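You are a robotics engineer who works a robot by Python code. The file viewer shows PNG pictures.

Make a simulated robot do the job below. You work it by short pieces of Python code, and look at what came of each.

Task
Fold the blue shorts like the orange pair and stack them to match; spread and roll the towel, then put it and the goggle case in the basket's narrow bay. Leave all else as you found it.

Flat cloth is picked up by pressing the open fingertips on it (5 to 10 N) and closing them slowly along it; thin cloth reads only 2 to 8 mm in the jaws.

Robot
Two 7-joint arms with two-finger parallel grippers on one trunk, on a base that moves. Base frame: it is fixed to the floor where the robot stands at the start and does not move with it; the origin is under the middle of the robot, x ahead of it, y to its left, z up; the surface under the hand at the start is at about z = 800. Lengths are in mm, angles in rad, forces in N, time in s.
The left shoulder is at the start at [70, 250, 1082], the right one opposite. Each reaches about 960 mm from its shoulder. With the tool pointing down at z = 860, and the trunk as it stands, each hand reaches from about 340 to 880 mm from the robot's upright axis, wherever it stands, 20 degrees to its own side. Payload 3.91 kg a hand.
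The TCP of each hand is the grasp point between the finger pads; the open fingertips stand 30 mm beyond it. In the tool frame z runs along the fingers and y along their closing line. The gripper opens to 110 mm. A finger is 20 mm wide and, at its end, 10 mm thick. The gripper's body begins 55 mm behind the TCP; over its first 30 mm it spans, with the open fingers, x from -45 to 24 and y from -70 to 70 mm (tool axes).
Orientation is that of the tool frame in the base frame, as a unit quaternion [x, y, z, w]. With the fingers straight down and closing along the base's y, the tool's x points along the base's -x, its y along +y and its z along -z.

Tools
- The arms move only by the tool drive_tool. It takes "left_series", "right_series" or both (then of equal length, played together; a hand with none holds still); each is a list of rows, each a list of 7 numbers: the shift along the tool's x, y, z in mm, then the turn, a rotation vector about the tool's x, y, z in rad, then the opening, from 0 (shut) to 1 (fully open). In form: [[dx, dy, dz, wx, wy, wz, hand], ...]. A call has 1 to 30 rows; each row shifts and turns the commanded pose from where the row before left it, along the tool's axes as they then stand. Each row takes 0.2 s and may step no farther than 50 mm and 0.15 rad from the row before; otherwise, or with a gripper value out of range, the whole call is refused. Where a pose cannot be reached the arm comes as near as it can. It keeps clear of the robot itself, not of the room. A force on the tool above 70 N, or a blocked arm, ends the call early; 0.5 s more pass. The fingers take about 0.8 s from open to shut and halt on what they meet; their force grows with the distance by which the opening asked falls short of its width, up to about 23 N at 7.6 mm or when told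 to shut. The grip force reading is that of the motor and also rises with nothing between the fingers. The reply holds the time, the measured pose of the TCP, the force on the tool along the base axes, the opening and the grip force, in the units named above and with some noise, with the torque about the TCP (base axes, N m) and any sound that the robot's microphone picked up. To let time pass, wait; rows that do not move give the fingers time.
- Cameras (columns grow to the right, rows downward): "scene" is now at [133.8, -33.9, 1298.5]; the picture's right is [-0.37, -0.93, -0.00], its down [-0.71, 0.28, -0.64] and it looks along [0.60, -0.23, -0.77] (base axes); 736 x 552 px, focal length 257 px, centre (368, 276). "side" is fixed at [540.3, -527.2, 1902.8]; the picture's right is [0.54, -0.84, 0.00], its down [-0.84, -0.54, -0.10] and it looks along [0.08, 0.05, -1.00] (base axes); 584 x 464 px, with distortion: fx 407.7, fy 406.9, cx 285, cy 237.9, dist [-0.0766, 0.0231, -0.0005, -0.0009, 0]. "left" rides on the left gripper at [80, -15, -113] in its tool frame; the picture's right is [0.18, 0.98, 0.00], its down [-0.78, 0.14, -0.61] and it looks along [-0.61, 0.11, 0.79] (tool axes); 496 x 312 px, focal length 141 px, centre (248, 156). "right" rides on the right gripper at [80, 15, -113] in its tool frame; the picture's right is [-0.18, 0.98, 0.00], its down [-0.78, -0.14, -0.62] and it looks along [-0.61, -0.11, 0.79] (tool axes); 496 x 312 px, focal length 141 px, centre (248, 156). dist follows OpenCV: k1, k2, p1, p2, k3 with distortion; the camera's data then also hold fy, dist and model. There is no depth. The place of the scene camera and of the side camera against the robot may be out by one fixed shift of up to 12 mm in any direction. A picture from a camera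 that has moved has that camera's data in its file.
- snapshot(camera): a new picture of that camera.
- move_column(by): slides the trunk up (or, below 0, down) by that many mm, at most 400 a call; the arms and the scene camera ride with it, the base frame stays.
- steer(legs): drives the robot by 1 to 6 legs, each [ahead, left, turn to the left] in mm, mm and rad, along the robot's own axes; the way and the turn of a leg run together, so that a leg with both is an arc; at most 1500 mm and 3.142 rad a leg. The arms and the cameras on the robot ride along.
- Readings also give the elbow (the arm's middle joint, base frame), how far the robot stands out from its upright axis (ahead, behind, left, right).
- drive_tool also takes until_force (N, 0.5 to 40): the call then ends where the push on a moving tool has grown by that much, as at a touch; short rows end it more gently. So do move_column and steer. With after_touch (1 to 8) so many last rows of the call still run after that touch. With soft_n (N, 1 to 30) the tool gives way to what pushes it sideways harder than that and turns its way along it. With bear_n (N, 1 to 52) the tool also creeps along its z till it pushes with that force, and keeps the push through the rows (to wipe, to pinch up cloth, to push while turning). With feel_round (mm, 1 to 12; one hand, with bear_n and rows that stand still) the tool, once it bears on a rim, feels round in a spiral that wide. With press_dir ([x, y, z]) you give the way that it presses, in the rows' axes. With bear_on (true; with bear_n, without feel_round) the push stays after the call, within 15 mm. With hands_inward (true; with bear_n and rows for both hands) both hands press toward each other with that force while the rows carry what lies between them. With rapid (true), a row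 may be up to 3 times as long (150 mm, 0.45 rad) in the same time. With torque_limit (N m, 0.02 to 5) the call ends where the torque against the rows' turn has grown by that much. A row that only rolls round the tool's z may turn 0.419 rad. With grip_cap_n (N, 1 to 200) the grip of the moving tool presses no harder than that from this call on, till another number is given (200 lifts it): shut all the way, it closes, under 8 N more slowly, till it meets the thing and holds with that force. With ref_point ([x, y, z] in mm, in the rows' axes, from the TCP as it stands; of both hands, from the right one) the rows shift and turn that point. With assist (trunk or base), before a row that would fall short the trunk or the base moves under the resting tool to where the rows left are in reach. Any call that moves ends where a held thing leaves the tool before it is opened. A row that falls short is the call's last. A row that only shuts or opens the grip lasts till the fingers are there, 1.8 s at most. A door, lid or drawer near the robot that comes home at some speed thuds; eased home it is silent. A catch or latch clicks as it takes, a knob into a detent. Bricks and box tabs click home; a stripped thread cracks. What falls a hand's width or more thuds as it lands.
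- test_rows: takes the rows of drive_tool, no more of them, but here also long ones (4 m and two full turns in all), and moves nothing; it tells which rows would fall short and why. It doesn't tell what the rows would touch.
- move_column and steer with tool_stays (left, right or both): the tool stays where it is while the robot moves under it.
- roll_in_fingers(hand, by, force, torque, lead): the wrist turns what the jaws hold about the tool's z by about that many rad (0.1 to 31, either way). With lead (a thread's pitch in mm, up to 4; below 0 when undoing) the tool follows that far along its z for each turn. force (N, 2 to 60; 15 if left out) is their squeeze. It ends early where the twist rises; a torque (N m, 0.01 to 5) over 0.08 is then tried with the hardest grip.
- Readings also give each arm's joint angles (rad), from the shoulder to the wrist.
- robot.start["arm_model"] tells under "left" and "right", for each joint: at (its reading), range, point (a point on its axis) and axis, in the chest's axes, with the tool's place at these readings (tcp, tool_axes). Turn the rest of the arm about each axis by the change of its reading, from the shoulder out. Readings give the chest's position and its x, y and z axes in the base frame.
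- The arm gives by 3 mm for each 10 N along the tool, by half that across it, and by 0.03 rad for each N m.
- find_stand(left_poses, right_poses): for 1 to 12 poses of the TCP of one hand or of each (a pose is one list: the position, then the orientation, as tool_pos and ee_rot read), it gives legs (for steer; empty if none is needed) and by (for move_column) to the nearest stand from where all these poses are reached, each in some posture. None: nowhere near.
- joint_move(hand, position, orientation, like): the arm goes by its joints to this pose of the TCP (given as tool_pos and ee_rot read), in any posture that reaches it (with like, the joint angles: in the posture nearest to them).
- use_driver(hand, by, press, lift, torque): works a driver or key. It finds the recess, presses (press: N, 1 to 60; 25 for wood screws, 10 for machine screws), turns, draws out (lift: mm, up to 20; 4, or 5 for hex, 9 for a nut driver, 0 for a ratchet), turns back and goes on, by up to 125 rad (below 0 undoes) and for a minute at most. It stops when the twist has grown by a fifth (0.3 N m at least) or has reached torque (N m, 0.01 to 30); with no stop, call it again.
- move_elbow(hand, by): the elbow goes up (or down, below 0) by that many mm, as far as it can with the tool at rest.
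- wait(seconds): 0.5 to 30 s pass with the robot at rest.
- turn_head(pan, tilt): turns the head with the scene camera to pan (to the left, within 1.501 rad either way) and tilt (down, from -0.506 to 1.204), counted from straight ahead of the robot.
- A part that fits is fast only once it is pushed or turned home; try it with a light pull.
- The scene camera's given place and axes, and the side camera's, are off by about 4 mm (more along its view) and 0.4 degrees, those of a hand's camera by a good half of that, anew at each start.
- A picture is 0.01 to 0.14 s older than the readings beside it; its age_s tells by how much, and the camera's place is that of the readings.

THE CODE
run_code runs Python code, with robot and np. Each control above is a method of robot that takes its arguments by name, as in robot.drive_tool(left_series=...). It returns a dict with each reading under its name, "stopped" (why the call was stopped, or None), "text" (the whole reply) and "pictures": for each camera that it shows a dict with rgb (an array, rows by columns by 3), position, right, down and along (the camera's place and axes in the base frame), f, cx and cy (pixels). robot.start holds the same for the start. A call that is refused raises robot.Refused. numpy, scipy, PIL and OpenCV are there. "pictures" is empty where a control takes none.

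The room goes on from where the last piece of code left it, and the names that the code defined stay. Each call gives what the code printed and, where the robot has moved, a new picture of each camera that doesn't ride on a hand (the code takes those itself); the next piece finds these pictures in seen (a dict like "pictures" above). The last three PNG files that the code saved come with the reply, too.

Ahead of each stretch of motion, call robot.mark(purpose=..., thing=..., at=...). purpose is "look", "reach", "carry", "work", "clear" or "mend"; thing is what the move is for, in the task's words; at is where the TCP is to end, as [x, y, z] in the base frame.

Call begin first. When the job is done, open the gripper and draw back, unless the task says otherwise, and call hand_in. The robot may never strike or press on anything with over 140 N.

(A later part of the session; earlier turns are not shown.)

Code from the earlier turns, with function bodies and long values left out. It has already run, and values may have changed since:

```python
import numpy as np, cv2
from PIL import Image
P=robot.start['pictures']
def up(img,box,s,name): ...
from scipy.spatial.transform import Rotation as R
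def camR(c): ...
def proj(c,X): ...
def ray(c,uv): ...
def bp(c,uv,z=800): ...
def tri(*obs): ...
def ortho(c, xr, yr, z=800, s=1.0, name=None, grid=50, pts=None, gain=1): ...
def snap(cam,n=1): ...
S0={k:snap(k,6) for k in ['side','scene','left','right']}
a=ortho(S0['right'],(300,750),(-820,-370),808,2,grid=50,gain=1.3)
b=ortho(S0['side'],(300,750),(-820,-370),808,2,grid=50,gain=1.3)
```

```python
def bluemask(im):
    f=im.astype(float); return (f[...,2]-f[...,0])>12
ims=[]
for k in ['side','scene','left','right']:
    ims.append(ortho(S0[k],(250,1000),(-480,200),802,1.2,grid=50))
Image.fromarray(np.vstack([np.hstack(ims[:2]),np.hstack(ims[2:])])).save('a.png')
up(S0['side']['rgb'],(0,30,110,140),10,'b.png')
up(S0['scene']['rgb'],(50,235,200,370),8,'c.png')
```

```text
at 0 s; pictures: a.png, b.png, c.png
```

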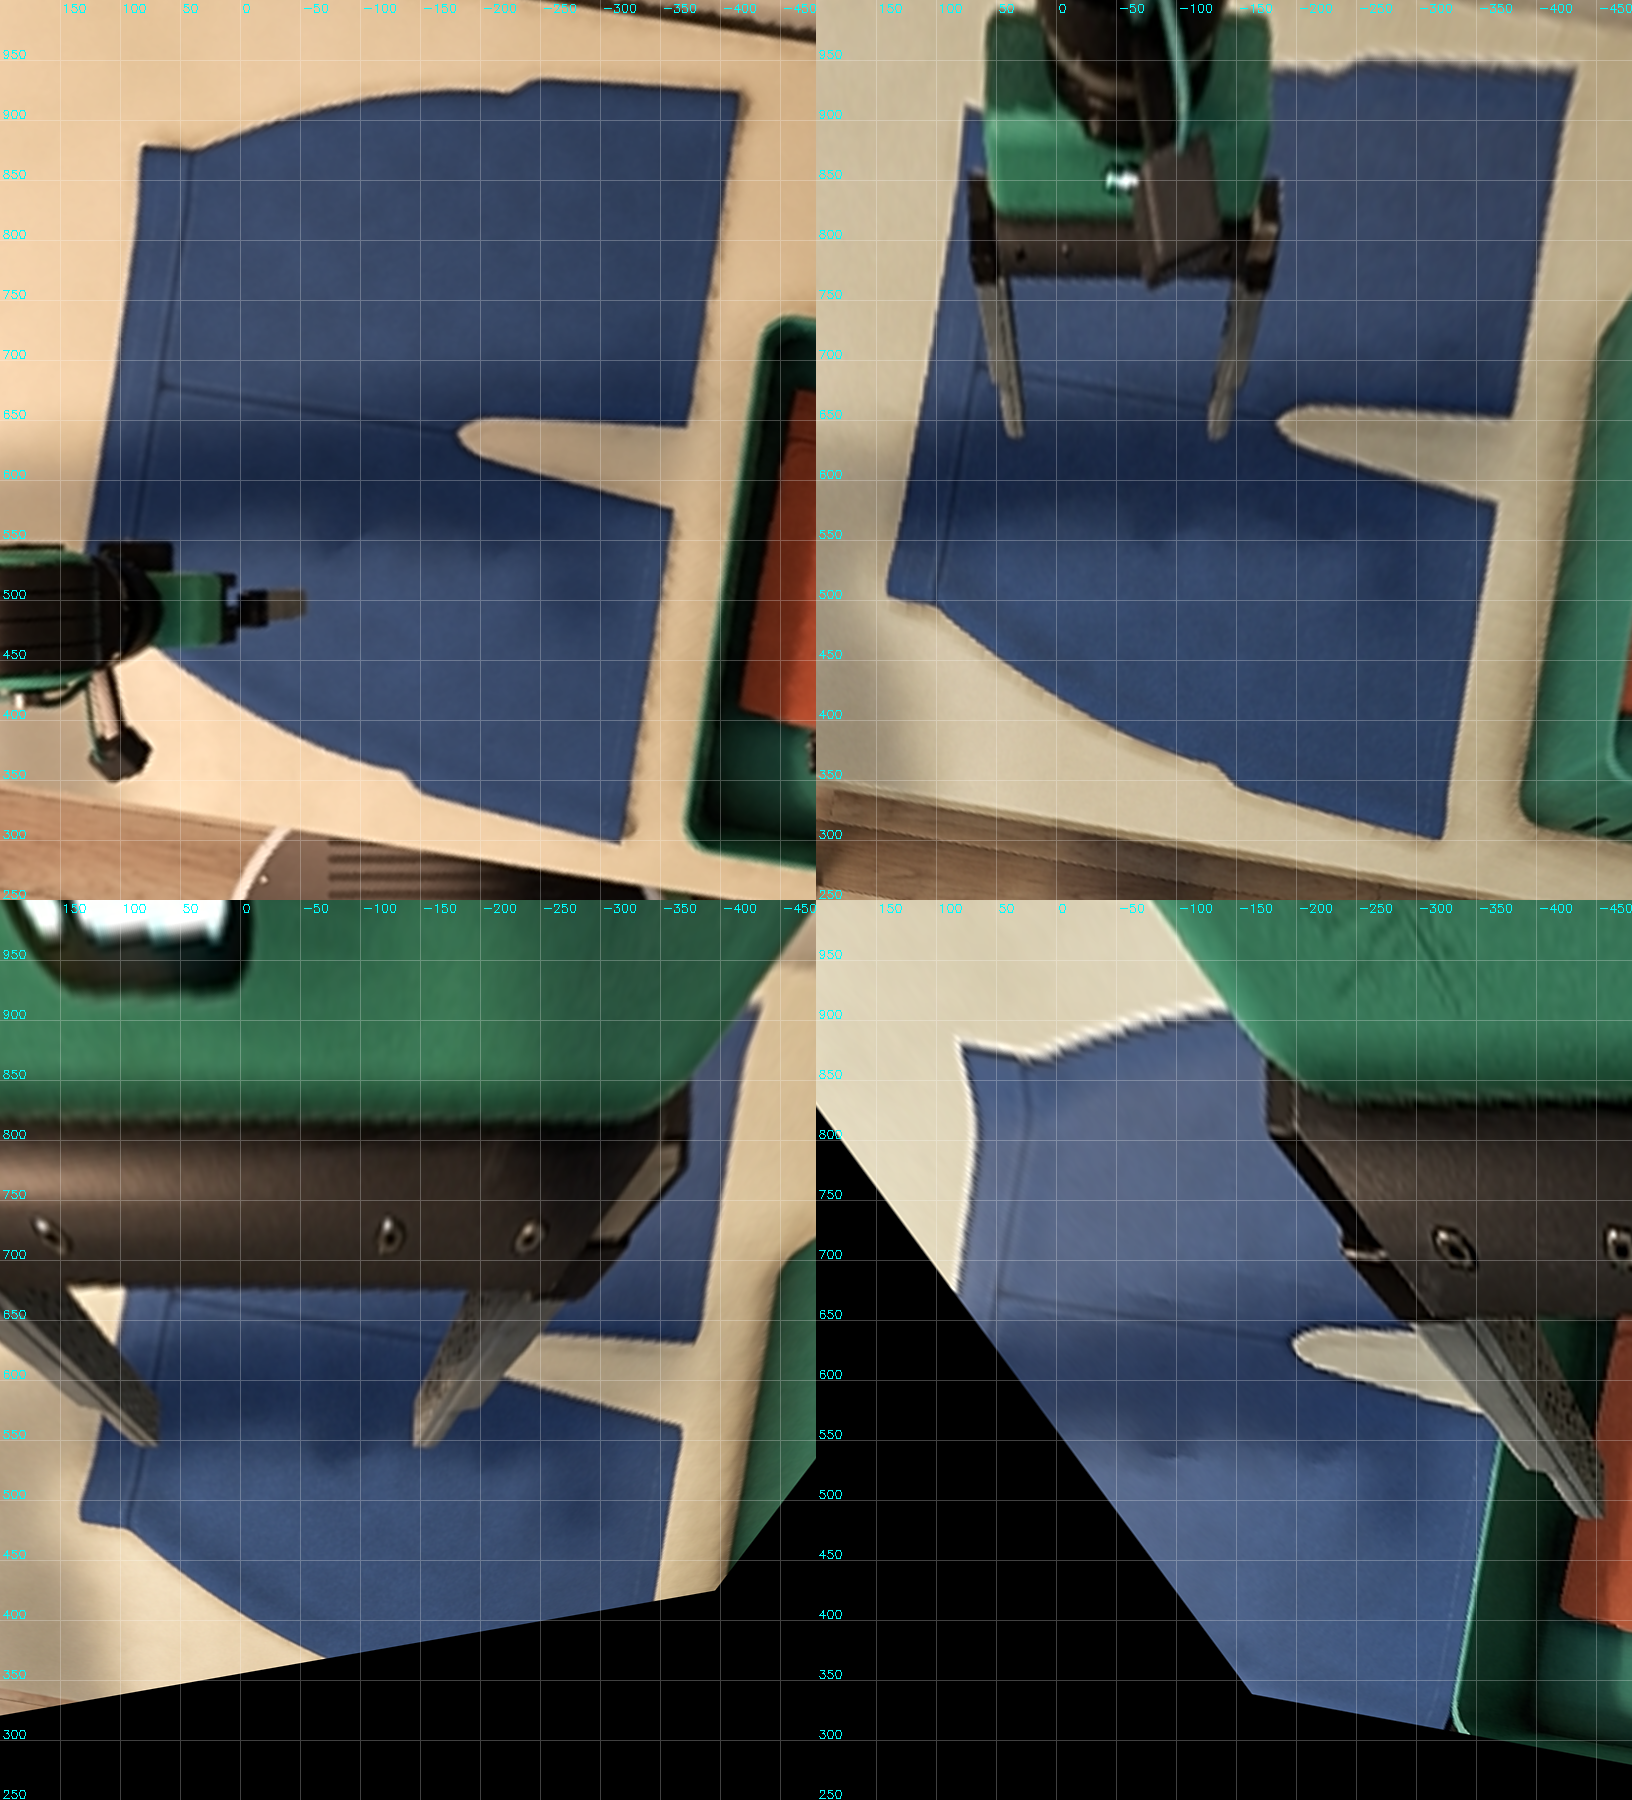

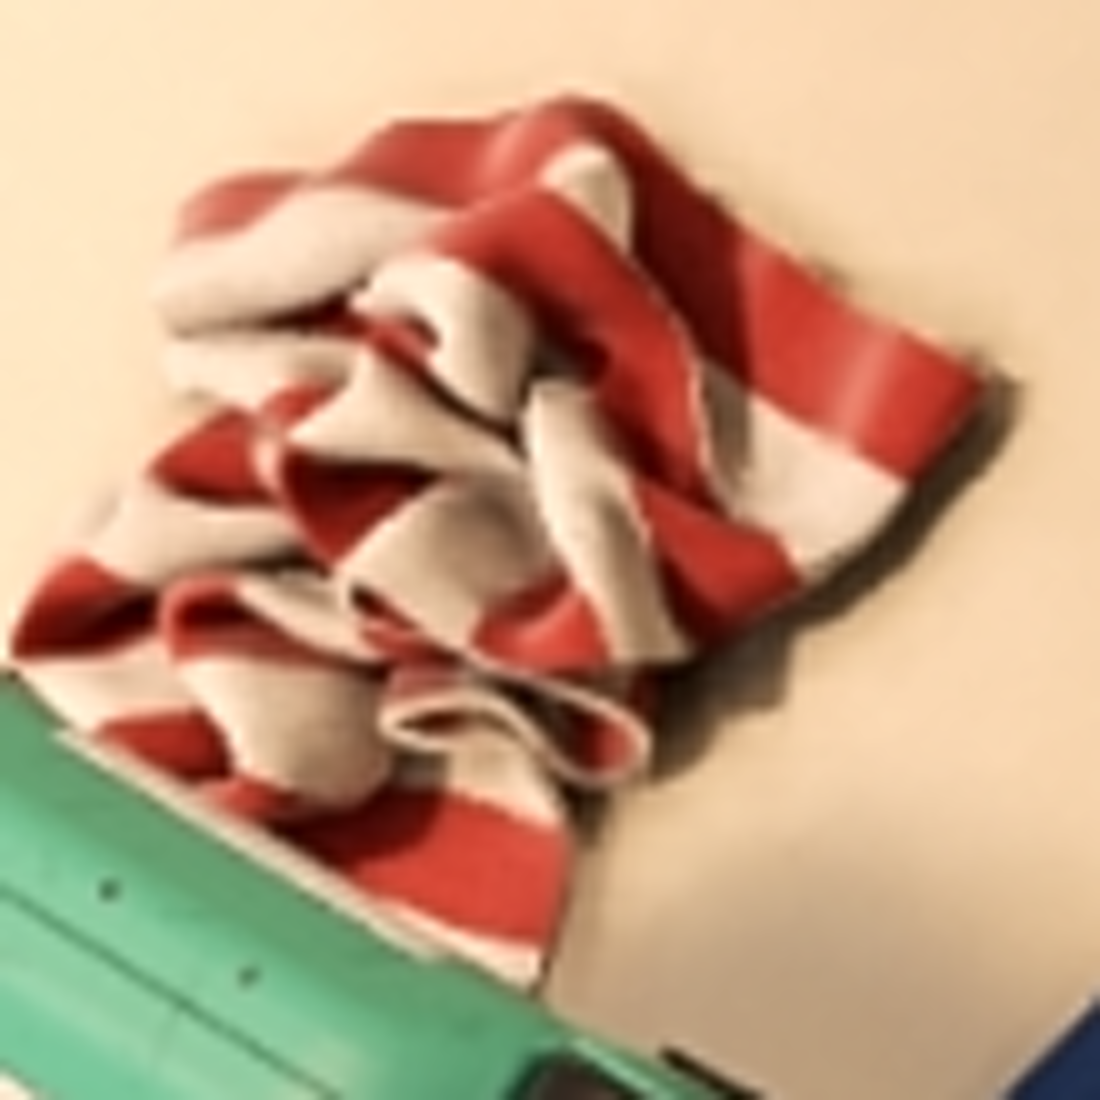

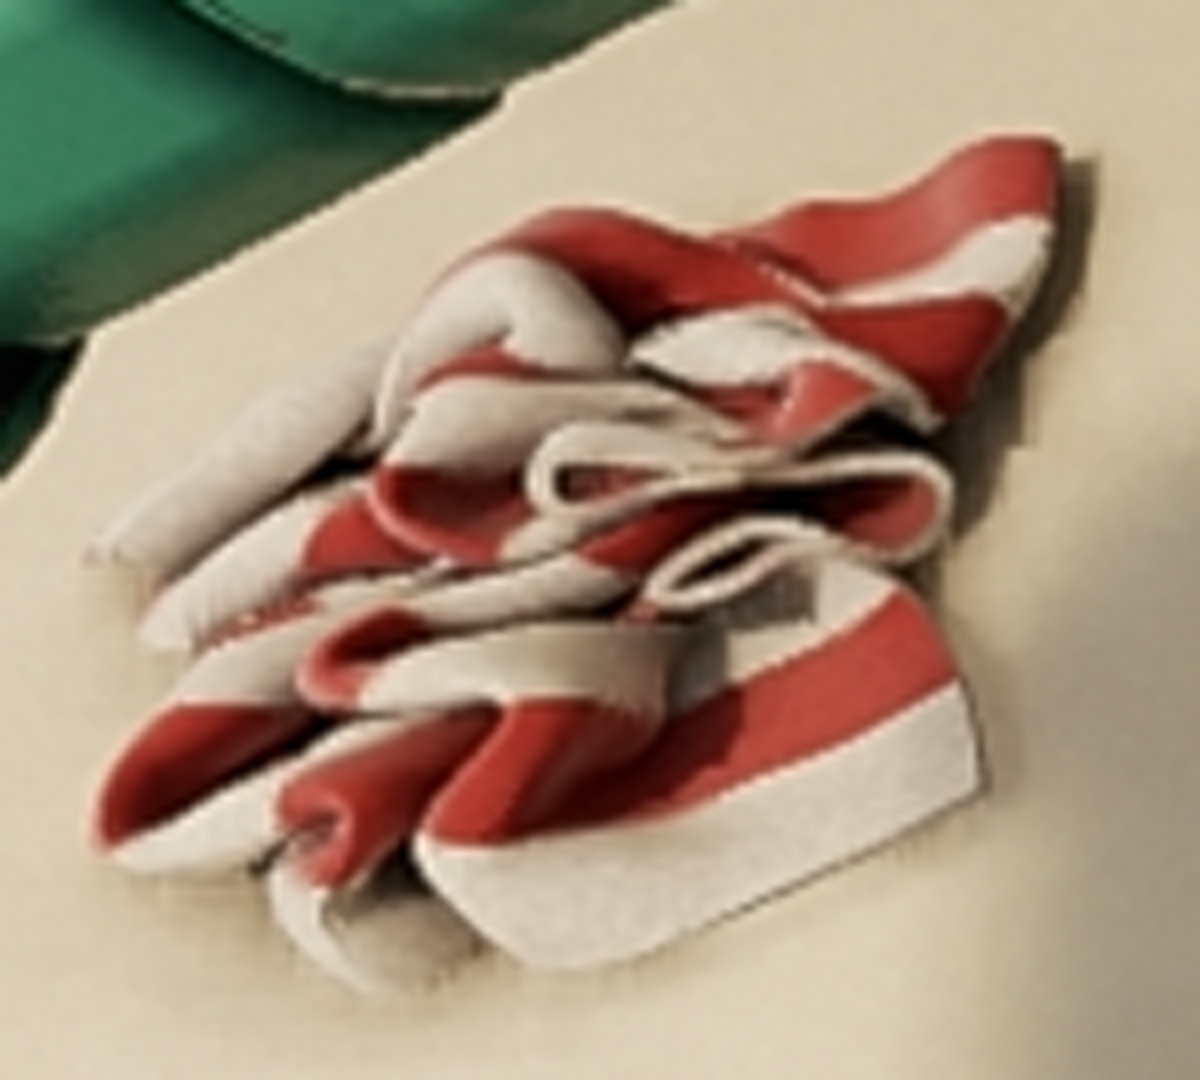

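```python
up(S0['side']['rgb'],(0,220,240,464),5,'a.png')
AM=robot.start['arm_model']
def fk(h,q,chest=(0,0,0),yaw=0,full=False):
    m=AM[h]; Rm=np.eye(3); t=np.zeros(3); pts=[];axs=[]
    for i in range(7):
        p=Rm@np.array(m['point'][i])+t; a=Rm@np.array(m['axis'][i]); a/=np.linalg.norm(a)
        pts.append(p);axs.append(a)
        Q=R.from_rotvec(a*(q[i]-m['at'][i])).as_matrix()
        t=Q@(t-p)+p; Rm=Q@Rm
    tcp=Rm@np.array(m['tcp'])+t; ax=Rm@np.array(m['tool_axes']).T
    Y=R.from_euler('z',yaw).as_matrix(); c=np.array(chest,float)
    if full: return Y@tcp+c,Y@ax,np.array(pts)@Y.T+c,np.array(axs)@Y.T
    return Y@tcp+c,Y@ax
for h in ['left','right']:
    print(fk(h,robot.start[h+'_joint angles'],robot.start['chest position']))
TH=np.radians(-9.0)
U=np.array([np.cos(TH),np.sin(TH),0]); V=np.array([-np.sin(TH),np.cos(TH),0]); Z=np.array([0,0,1.])
def ori(yaw,tilt_axis=None,tilt=0):
    r=R.from_euler('z',yaw)*R.from_quat([0,1,0,0])
    if tilt: r=R.from_rotvec(np.array(tilt_axis)*tilt)*r
    return r
def pose(p,r): return list(map(float,p))+list(map(float,r.as_quat()))
for yl,yr in [(-1,1),(1,-1),(1,1),(-1,-1)]:
  for tilt in [0,0.6]:
    L=[pose([510,110,830],ori(TH+yl*np.pi/2)),pose([850,55,835],ori(TH+yl*np.pi/2,V,tilt))]
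    Rr=[pose([318,-310,830],ori(TH+yr*np.pi/2)),pose([890,-400,835],ori(TH+yr*np.pi/2,V,tilt))]
    r=robot.find_stand(left_poses=L,right_poses=Rr); print(yl,yr,tilt,r['text'])
print(ori(0,V,0.6).apply([0,0,1]))
```

```text
(array([495.00885623, -49.41923953, 965.64979769]), array([[-0.99999857,  0.00631467,  0.00372464],
       [ 0.00631552,  0.9999991 , -0.00165998],
       [-0.00372353, -0.00165903, -1.00000034]]))
(array([ 403.19531063, -564.09243518, 1021.86136911]), array([[-0.99999723,  0.00443507,  0.00661302],
       [ 0.0043387 ,  0.99989551, -0.0123888 ],
       [-0.00662827, -0.01238147, -0.99990208]]))
-1 1 0 legs: [[300.0, -150.0, 0.0]]
by: 200.0
-1 1 0.6 legs: [[300.0, -150.0, 0.0]]
by: 200.0
1 -1 0 legs: [[300.0, -150.0, 0.0]]
by: 200.0
1 -1 0.6 legs: [[300.0, -150.0, 0.0]]
by: 200.0
1 1 0 legs: [[300.0, -150.0, 0.0]]
by: 200.0
1 1 0.6 legs: [[300.0, -150.0, 0.0]]
by: 200.0
-1 -1 0 legs: [[300.0, -150.0, 0.0]]
by: 200.0
-1 -1 0.6 legs: [[300.0, -150.0, 0.0]]
by: 200.0
[-0.55769079  0.08832954 -0.82533561]
at 0 s; pictures: scene, side, a.png
```

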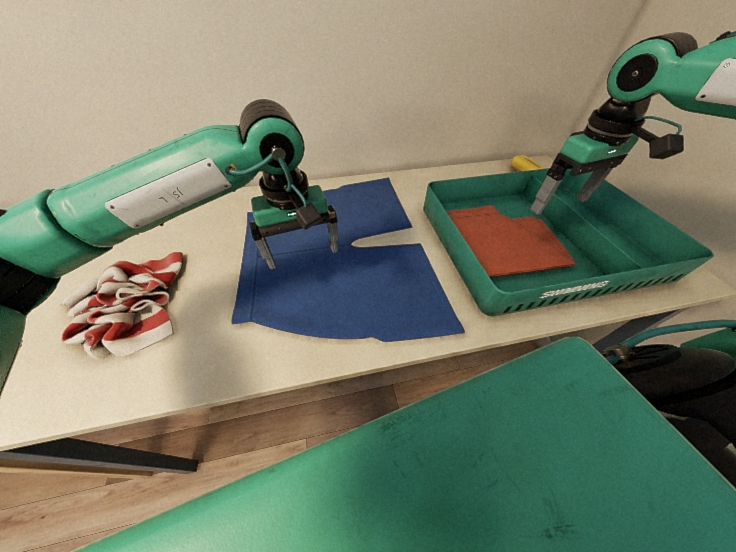

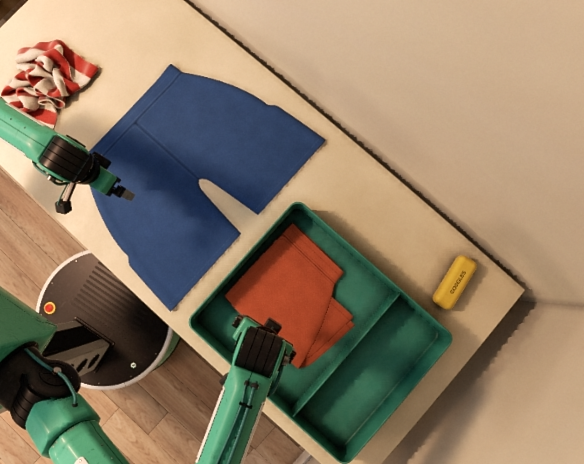

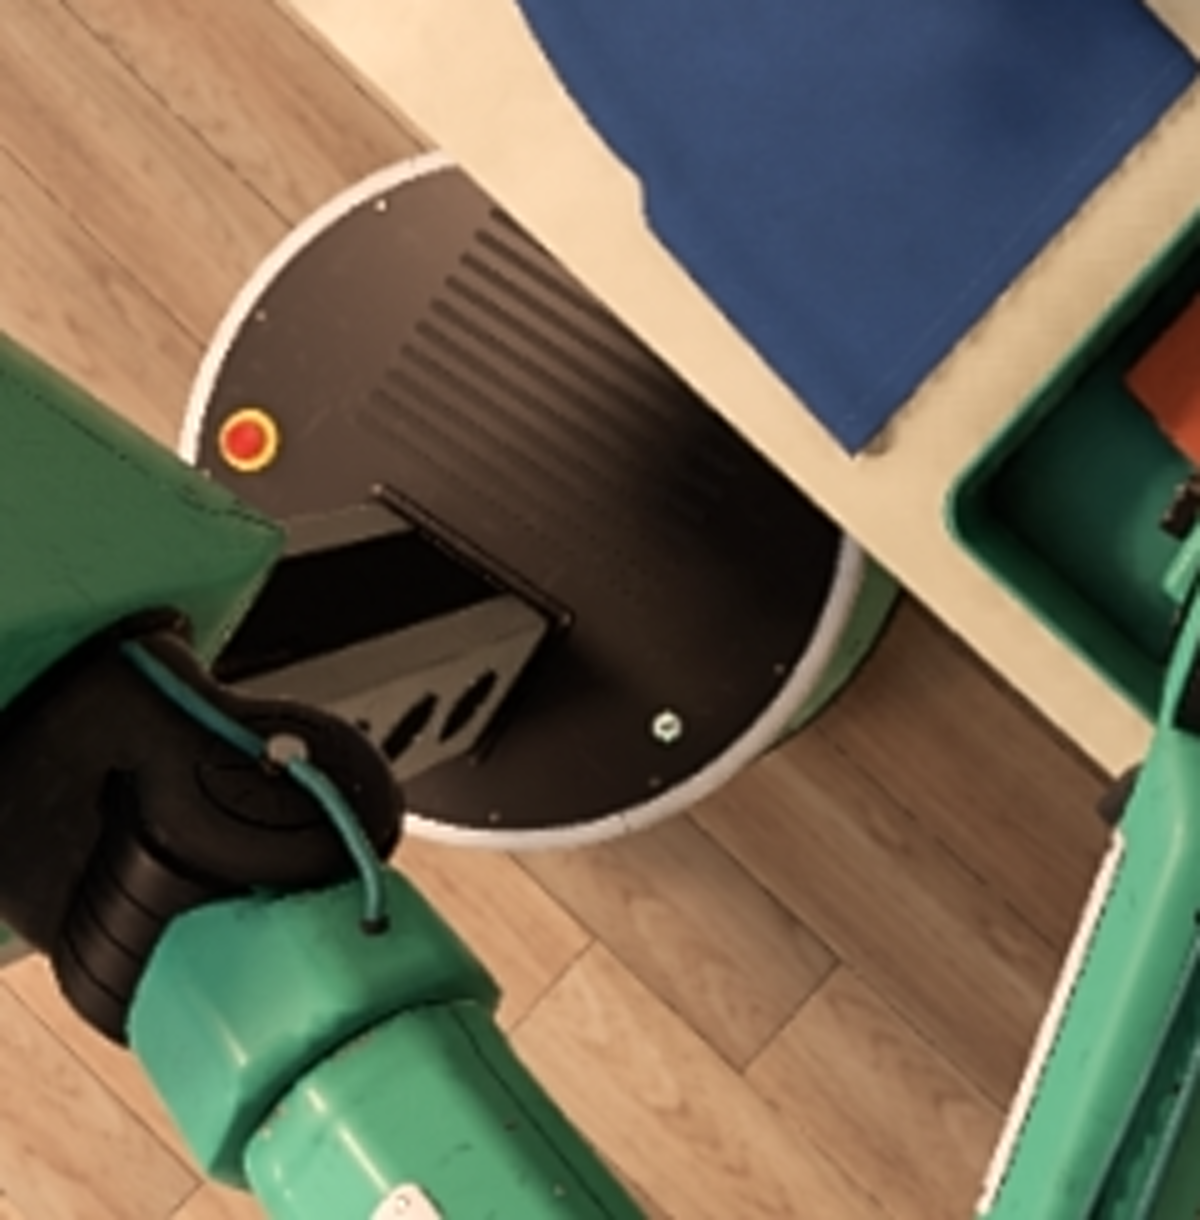

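```python
CORR={'side':np.array([-10,-9,0.]),'scene':np.array([-12,-5,-5.])}
def cc(c,k):
    c=dict(c)
    if k in CORR: c['position']=np.array(c['position'],float)+CORR[k]
    return c
_snap=snap
def look(k,n=4): return cc(_snap(k,n),k)
C0={k:cc(S0[k],k) for k in S0}
def uvz(p): p=np.asarray(p,float); return np.array([p@U,p@V,p[2]])
def T(u,v,z): return u*U+v*V+z*Z
np.set_printoptions(precision=1,suppress=True,linewidth=160)
for z in [900,950,1000,1050,1100,1150]:
    print(z,bp(C0['side'],(56.6,327),z),bp(C0['side'],(0,286),z),bp(C0['side'],(42.6,353),z),bp(C0['scene'],(585,337),z))
for z in [200,260,300]: print(z,bp(C0['side'],(76,318),z),bp(C0['side'],(114,344),z))
# basket rim corners
for n,a,b in [('far left',(298,202.5),(430,182.5)),('near left',(190,322),(501,293)),('near right',(344,463),(713,254)),('div near',(294,416),(641,268)),('div far',(400,293),(532,176))]:
    X,e=tri((C0['side'],a),(C0['scene'],b)); print(n,uvz(X),e)
X,e=tri((C0['side'],(294,416)),(C0['right'],(94.5,6.5))); print('div near',uvz(X),e)
def orthoT(c,ur,vr,z=801,s=1.0,name=None,grid=50,pts=None,gain=1):
    c=dict(c); M=np.array([U,V,Z])
    for k in ['position','right','down','along']: c[k]=M@np.array(c[k],float)
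    return ortho(c,ur,vr,z,s,name,grid,pts,gain)
orthoT(C0['side'],(250,1080),(-980,750),801,1.0,'a.png',grid=50)
orthoT(C0['side'],(280,1000),(-950,-280),890,1.6,'b.png',grid=50)
```

```text
900 [ 119.5 -126.8  900. ] [121.3  56.3 900. ] [  47.  -133.1  900. ] [ 172.7 -447.4  900. ]
950 [ 140.  -147.2  950. ] [141.7  26.8 950. ] [  71.1 -153.2  950. ] [ 166.2 -395.5  950. ]
1000 [ 160.5 -167.6 1000. ] [ 162.1   -2.8 1000. ] [  95.2 -173.3 1000. ] [ 159.8 -343.6 1000. ]
1050 [ 180.9 -188.  1050. ] [ 182.5  -32.3 1050. ] [ 119.3 -193.4 1050. ] [ 153.3 -291.7 1050. ]
1100 [ 201.4 -208.4 1100. ] [ 202.9  -61.9 1100. ] [ 143.4 -213.5 1100. ] [ 146.8 -239.8 1100. ]
1150 [ 221.9 -228.8 1150. ] [ 223.3  -91.4 1150. ] [ 167.5 -233.6 1150. ] [ 140.4 -187.9 1150. ]
200 [-89.8 109.8 200. ] [-89.  -87.5 200. ]
260 [-67.9  87.1 260. ] [ -67.2 -103.3  260. ]
300 [-53.3  71.9 300. ] [ -52.6 -113.8  300. ]
far left [ 769.1 -347.6  890.3] [array([0.1, 0.4]), array([-0.4, -0.1])]
near left [ 366.2 -344.3  877.7] [array([-0. ,  0.3]), array([-0.3, -0.1])]
near right [ 359.7 -858.5  883.3] [array([-0.3,  1.7]), array([-2.7, -0.4])]
div near [ 365.2 -691.9  868.7] [array([ 0. , -0.3]), array([0.4, 0.1])]
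div far [ 768.1 -693.9  870.3] [array([0.1, 1.4]), array([-1.2, -0.2])]
div near [ 363.3 -692.5  868.4] [array([-0.3,  0.4]), array([1. , 1.4])]
at 0 s; pictures: a.png, b.png
```

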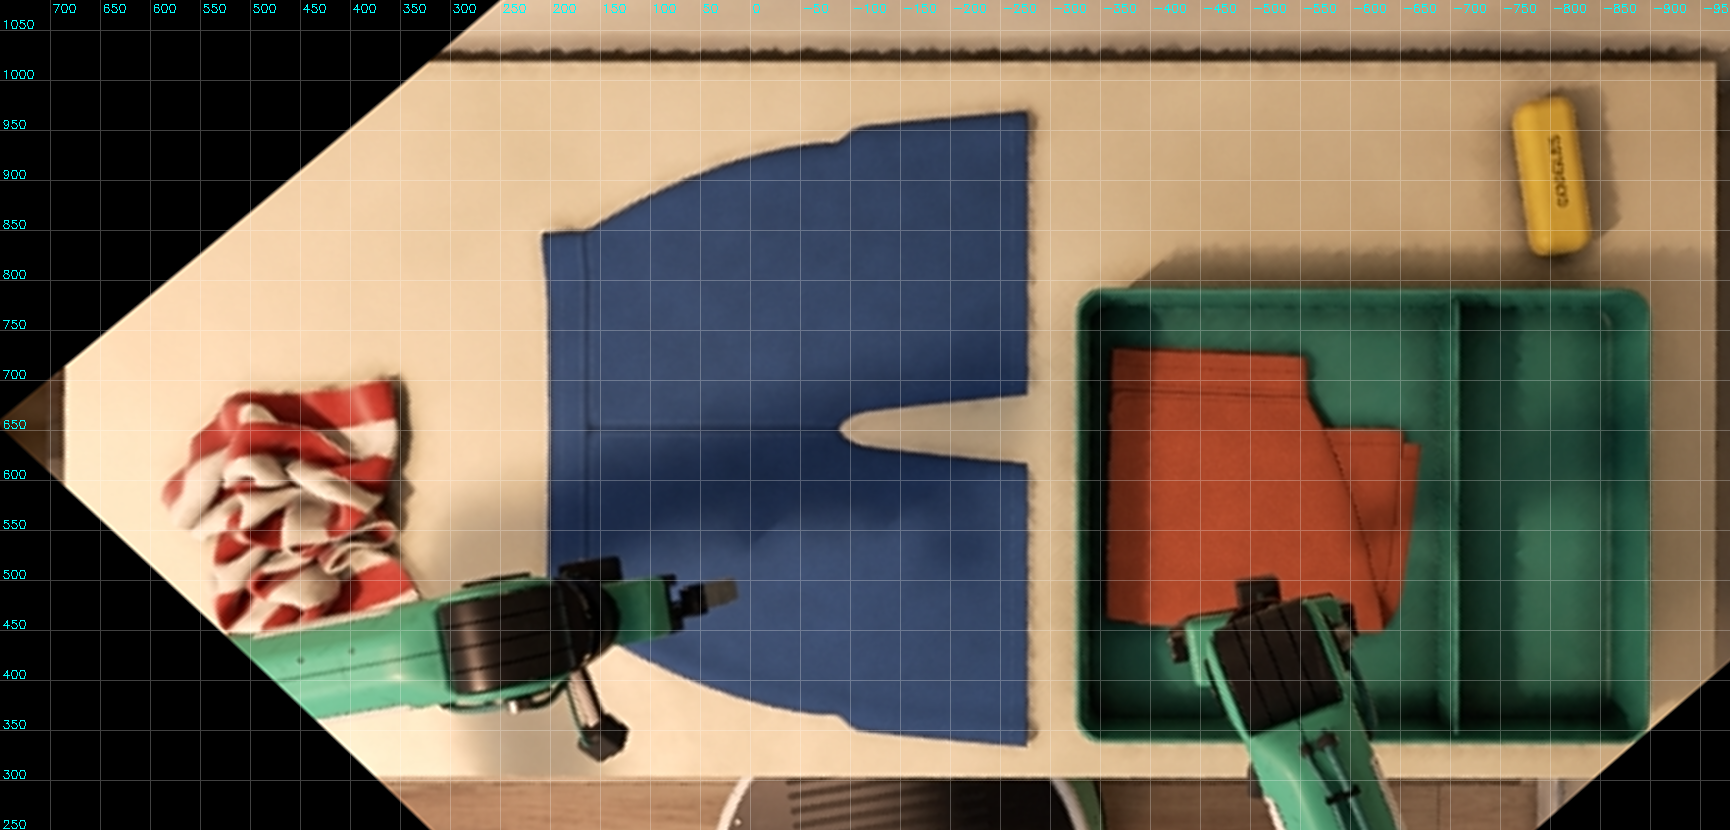

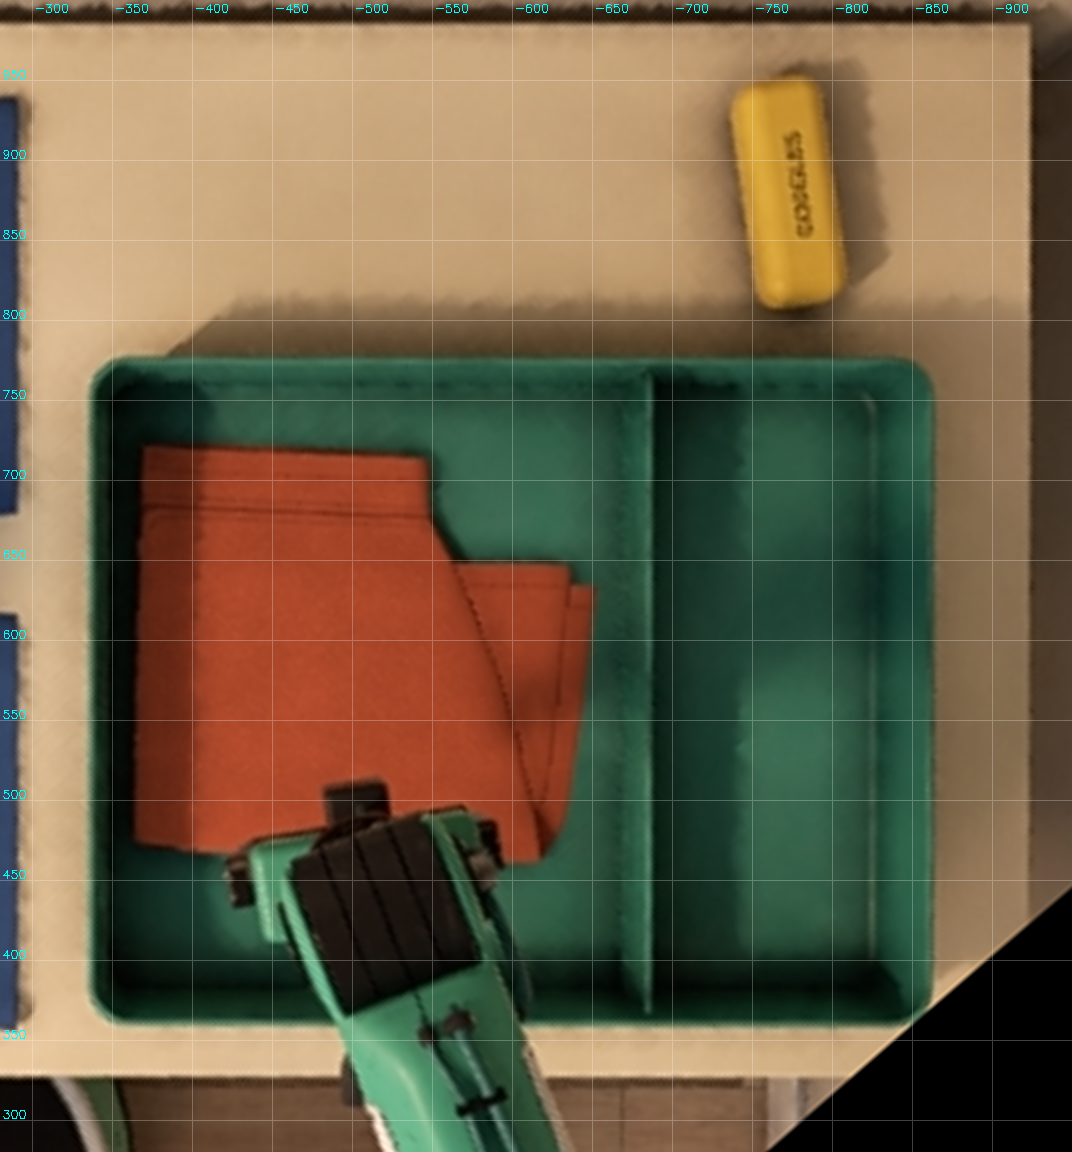

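```python
from scipy.interpolate import PchipInterpolator, CubicSpline
from scipy.spatial.transform import Slerp
ST=dict(robot.start)
def upd(r):
    for k,v in r.items():
        if k not in('pictures',): ST[k]=v
    return r
def cur(h): return np.array(ST[h+'_tool_pos'],float),R.from_quat(ST[h+'_ee_rot']),ST[h+'_gripper_width']
def show(r=None):
    if r is not None: print('stopped:',r.get('stopped'))
    for h in['left','right']:
        p,q,w=cur(h); z=q.apply([0,0,1]); x=q.apply([1,0,0])
        print(h,'uvz',uvz(p),'z',np.round(uvz(z)*100),'x',np.round(uvz(x)*100),'w',w,'gf',ST[h+'_gripper_force'],'F',ST[h+'_force'],'q',np.round(ST[h+'_joint angles'],2).tolist(),'elb',uvz(ST[h+'_elbow']))
    b=ST['robot x, y, heading']; print('base',uvz([b[0],b[1],0])[:2],round(b[2],3),'chest z',ST['chest position'][2],'t',ST['clock'])
def ease(n,mode='both'):
    t=(np.arange(n)+.5)/n; a=min(0.45,2.5/n)
    v=np.ones(n)
    if mode in('both','in'): v=np.minimum(v,t/a)
    if mode in('both','out'): v=np.minimum(v,(1-t)/a)
    return np.cumsum(v)/v.sum()
def sample(start,wps,s,knots):
    Pp=np.array([start[0]]+[w[0] for w in wps]); Q=R.concatenate([start[1]]+[w[1] for w in wps]); W=np.array([start[2]]+[w[2] for w in wps],float)
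    s=np.clip(s,0,1)
    return list(zip(PchipInterpolator(knots,Pp)(s),Slerp(knots,Q)(s),np.interp(s,knots,W)))
def torows(start,poses):
    p,q=start[0],start[1]; rows=[]
    for p2,q2,w in poses:
        d=q.inv().apply(p2-p); rv=(q.inv()*q2).as_rotvec()
        rows.append([float(x) for x in d]+[float(x) for x in rv]+[float(np.clip(w/110,0,1))]); p,q=p2,q2
    return rows
GW={'left':110,'right':110}   # commanded openings
def plan(left=None,right=None,step=40,rstep=0.12,mode='both',starts=None,nmin=2):
    W={h:w for h,w in(('left',left),('right',right)) if w}
    st={h:(starts[h] if starts else (cur(h)[0],cur(h)[1],GW[h])) for h in W}
    m=len(next(iter(W.values()))); seg=np.zeros(m)
    for h in W:
        L=[st[h]]+W[h]
        for i in range(m): seg[i]=max(seg[i],np.linalg.norm(L[i+1][0]-L[i][0])/step,(L[i][1].inv()*L[i+1][1]).magnitude()/rstep,0.3)
    knots=np.r_[0,np.cumsum(seg)]/seg.sum(); knots[-1]=1
    n=max(nmin,int(np.ceil(seg.sum())))
    while True:
        out={h+'_series':torows(st[h],sample(st[h],W[h],ease(n,mode),knots)) for h in W}
        A=np.vstack(list(out.values()))
        if np.linalg.norm(A[:,:3],axis=1).max()<=min(49,step*1.15) and np.linalg.norm(A[:,3:6],axis=1).max()<=min(0.148,rstep*1.15): return out
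        n+=1
def run(rows,**kw):
    n=len(next(iter(rows.values()))); k=int(np.ceil(n/30)); c=int(np.ceil(n/k))
    for i in range(0,n,c):
        r=upd(robot.drive_tool(**{h:v[i:i+c] for h,v in rows.items()},**kw))
        if r['stopped']: break
    for h,v in rows.items(): GW[h.split('_')[0]]=v[-1][6]*110
    return r
def test(rows):
    n=len(next(iter(rows.values())))
    if n>30:
        rows={h:merge(v,int(np.ceil(n/30))) for h,v in rows.items()}
    print(n,'rows:',robot.test_rows(**rows)['text'])
def merge(rows,k):
    p=np.zeros(3);q=R.identity();ps=[]
    for r in rows:
        p=p+q.apply(r[:3]); q=q*R.from_rotvec(r[3:6]); ps.append((p,q,r[6]*110))
    sel=ps[k-1::k]
    if len(ps)%k: sel.append(ps[-1])
    return torows((np.zeros(3),R.identity()),sel)
def mark(purpose,thing,at): robot.mark(purpose=purpose,thing=thing,at=[float(x) for x in at])
D0=ori(TH)
for dz in [0,-100]:
    pl=plan(left=[(T(480,120,950+dz),D0,70),(T(470,172,880+dz),D0,52),(T(470,172,830+dz),D0,52)],right=[(T(370,-290,975+dz),D0,70),(T(349,-245,880+dz),D0,52),(T(349,-245,830+dz),D0,52)])
    test(pl)
orthoT(C0['left'],(400,600),(50,260),801,4,'a.png',grid=20)
orthoT(C0['side'],(290,450),(-350,-150),801,4,'b.png',grid=20)
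orthoT(C0['right'],(290,450),(-350,-150),801,4,'c.png',grid=20)
```

```text
13 rows: right hand would fall short: row 8, 9, 10, 11, 12 (row 8: joint 4 at its end (1 is at the shoulder); short by 10.0 mm and 0.0 rad; the last pose is in reach with the trunk moved by 100.0 mm; with assist the robot looks for a place from which the rows are in reach)
13 rows: right hand would fall short: row 8, 9, 10 (row 8: joint 4 at its end (1 is at the shoulder); short by 26.0 mm and 0.017 rad; another posture of the arm reaches the last pose; with assist the robot looks for a place from which the rows are in reach)
at 0 s; pictures: scene, side, a.png, b.png, c.png
```

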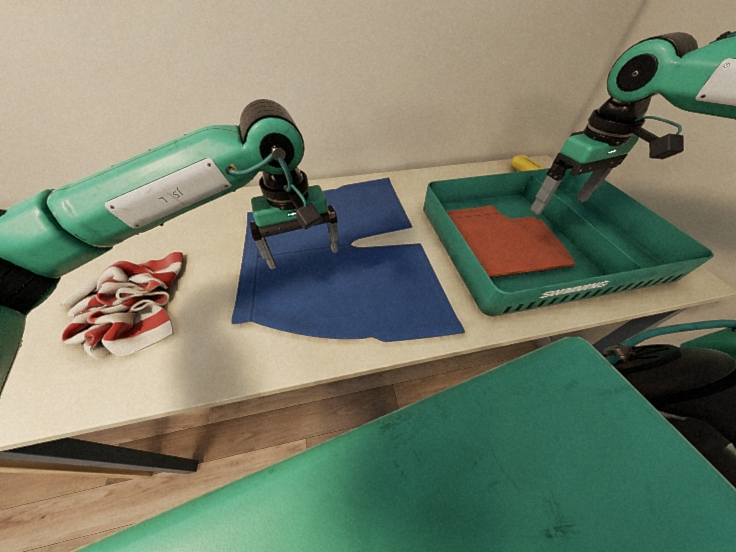

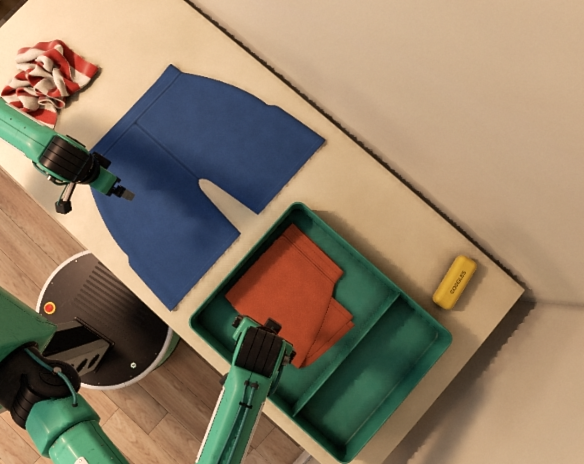

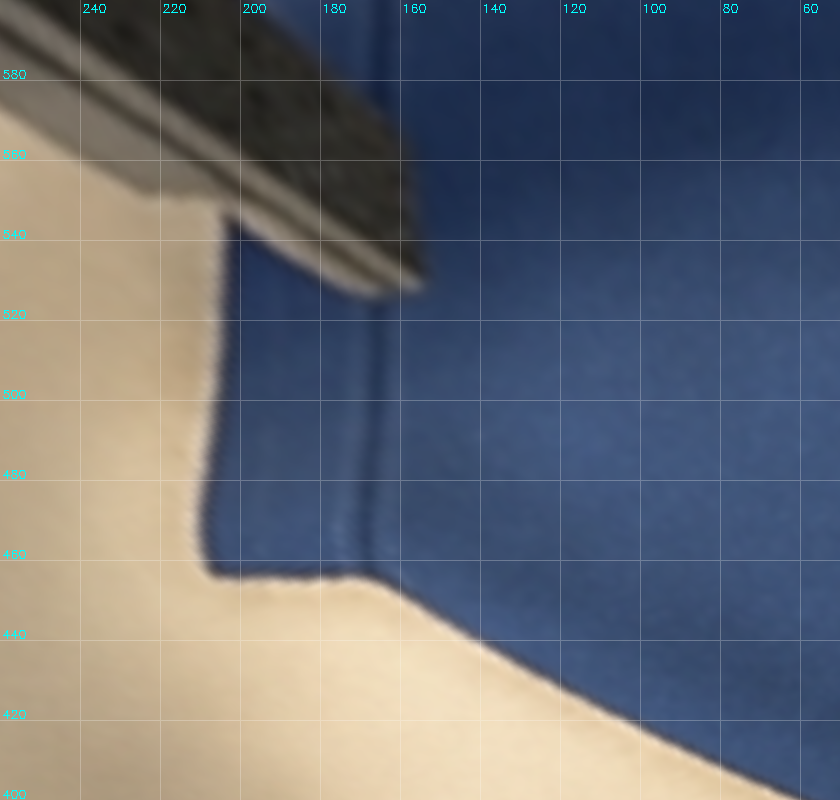

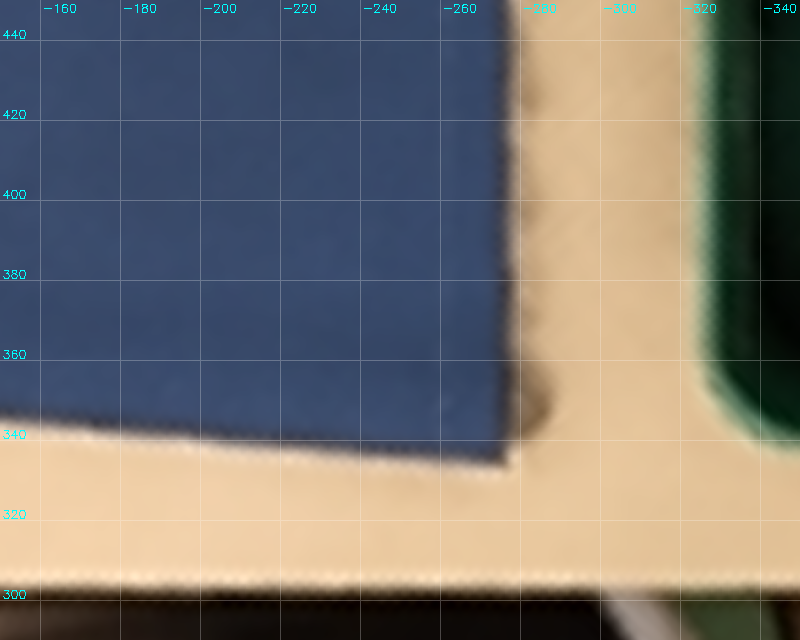

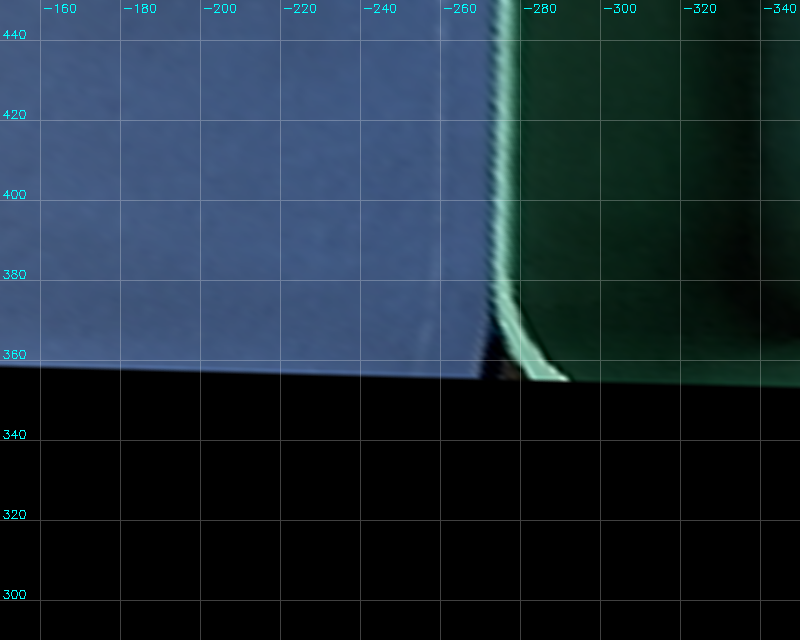

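```python
mark('reach','blue shorts',T(470,172,885))
r=upd(robot.steer(legs=[[-10,0,TH+0.004]])); show(r)
pl=plan(left=[(T(485,110,945),D0,70),(T(470,172,885),D0,52)],right=[(T(370,-290,975),D0,70),(T(349,-243,885),D0,52)])
t=robot.test_rows(**pl); print(t['text'], t.keys())
```

```text
stopped: None
left uvz [487.5 -48.6 961.5] z [  -0.    0. -100.] x [-100.   -0.    0.] w 110.0 gf 0.1 F [-0.2, -0.1, 0.1] q [1.52, 0.2, -1.33, 1.75, -1.58, 1.8, -1.6] elb [ 452.7  312.8 1067.9]
right uvz [ 400.  -564.1 1017.5] z [   0.   -1. -100.] x [-100.   -0.   -0.] w 110.0 gf 0.1 F [0.1, 0.0, -0.1] q [0.35, 1.96, -0.31, 1.92, 1.93, -1.5, 0.22] elb [  31.9 -622.8 1226.9]
base [-11.6  -1.3] -0.149 chest z 1081.8 t 1.4
every row is in reach dict_keys(['stopped', 'text', 'every row is in reach', 'pictures'])
at 1 s; pictures: scene, side
```

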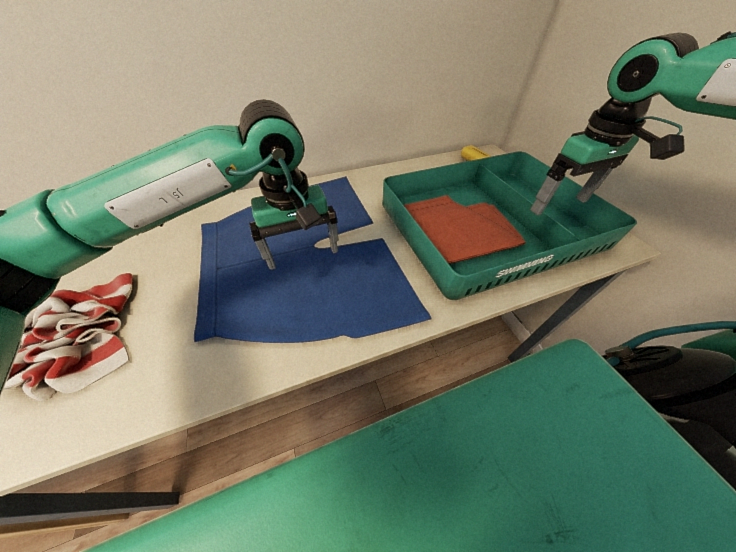

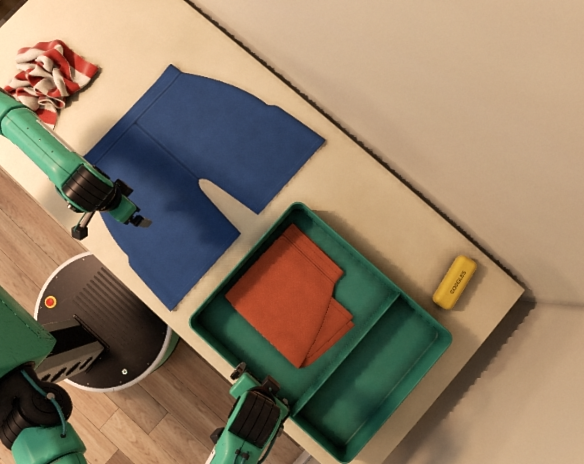

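```python
pl=plan(left=[(T(478,115,935),D0,70),(T(470,172,875),D0,52)],right=[(T(368,-290,975),D0,70),(T(349,-243,875),D0,52)])
r=run(pl); show(r); print(r['text'][:300])
cl=look('left'); cr=look('right')
def tips(h):
    p,q,w=cur(h); return [p+q.apply([sx*10,sy*(w/2+t),30]) for sx in(-1,1) for sy in(-1,1) for t in(0,10)]
def handview(h,c,z=802,half=90,s=4):
    p=uvz(cur(h)[0]); return orthoT(c,(p[0]-half,p[0]+half),(p[1]-half,p[1]+half),z,s,grid=20,pts=[uvz(t) for t in tips(h)])
def hs(ims,name):
    H=max(i.shape[0] for i in ims); Image.fromarray(np.hstack([np.pad(i,((0,H-i.shape[0]),(0,0),(0,0))) for i in ims])).save(name)
def big(c,s=1.8): return cv2.resize(c['rgb'],None,fx=s,fy=s,interpolation=cv2.INTER_CUBIC)
hs([handview('left',cl),handview('right',cr)],'a.png')
def drawpts(c,pts,s=1.8):
    im=big(c,s)
    for p in pts:
        u=(proj(c,p)+0.5)*s-0.5; cv2.circle(im,(int(round(u[0])),int(round(u[1]))),2,(255,0,255),-1)
    return im
hs([drawpts(cl,tips('left')),drawpts(cr,tips('right'))],'b.png')
```

```text
stopped: None
left uvz [469.7 172.8 875.4] z [   0.   -1. -100.] x [-100.   -0.   -0.] w 52.9 gf 0.2 F [-0.1, 0.2, 0.1] q [1.43, 0.8, -1.45, 2.11, -1.65, 1.63, -1.84] elb [ 346.4  523.5 1044.1]
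right uvz [ 348.4 -242.4  876. ] z [  -0.    0. -100.] x [-100.   -0.    0.] w 53.0 gf 0.1 F [0.4, 0.0, 0.1] q [-0.72, 2.33, 0.53, 2.5, 1.67, -0.94, 1.36] elb [ 263.5 -532.2 1284. ]
base [-11.6  -1.3] -0.149 chest z 1081.9 t 5.2
clock: 5.2
left_tool_pos: [490.9, 97.2, 875.4]
left_ee_rot: [0.078, 0.997, -0.003, 0.002]
left_force: [-0.1, 0.2, 0.1]
left_ft_torque: [-0.03, -0.01, 0.0]
left_gripper_width: 52.9
left_gripper_force: 0.2
left_joint angles: [1.431, 0.796, -1.45, 2.11, -1.649, 1.632, -1.845]
left_elbow: [424.0, 462.9,
at 5 s; pictures: scene, side, a.png, b.png
```

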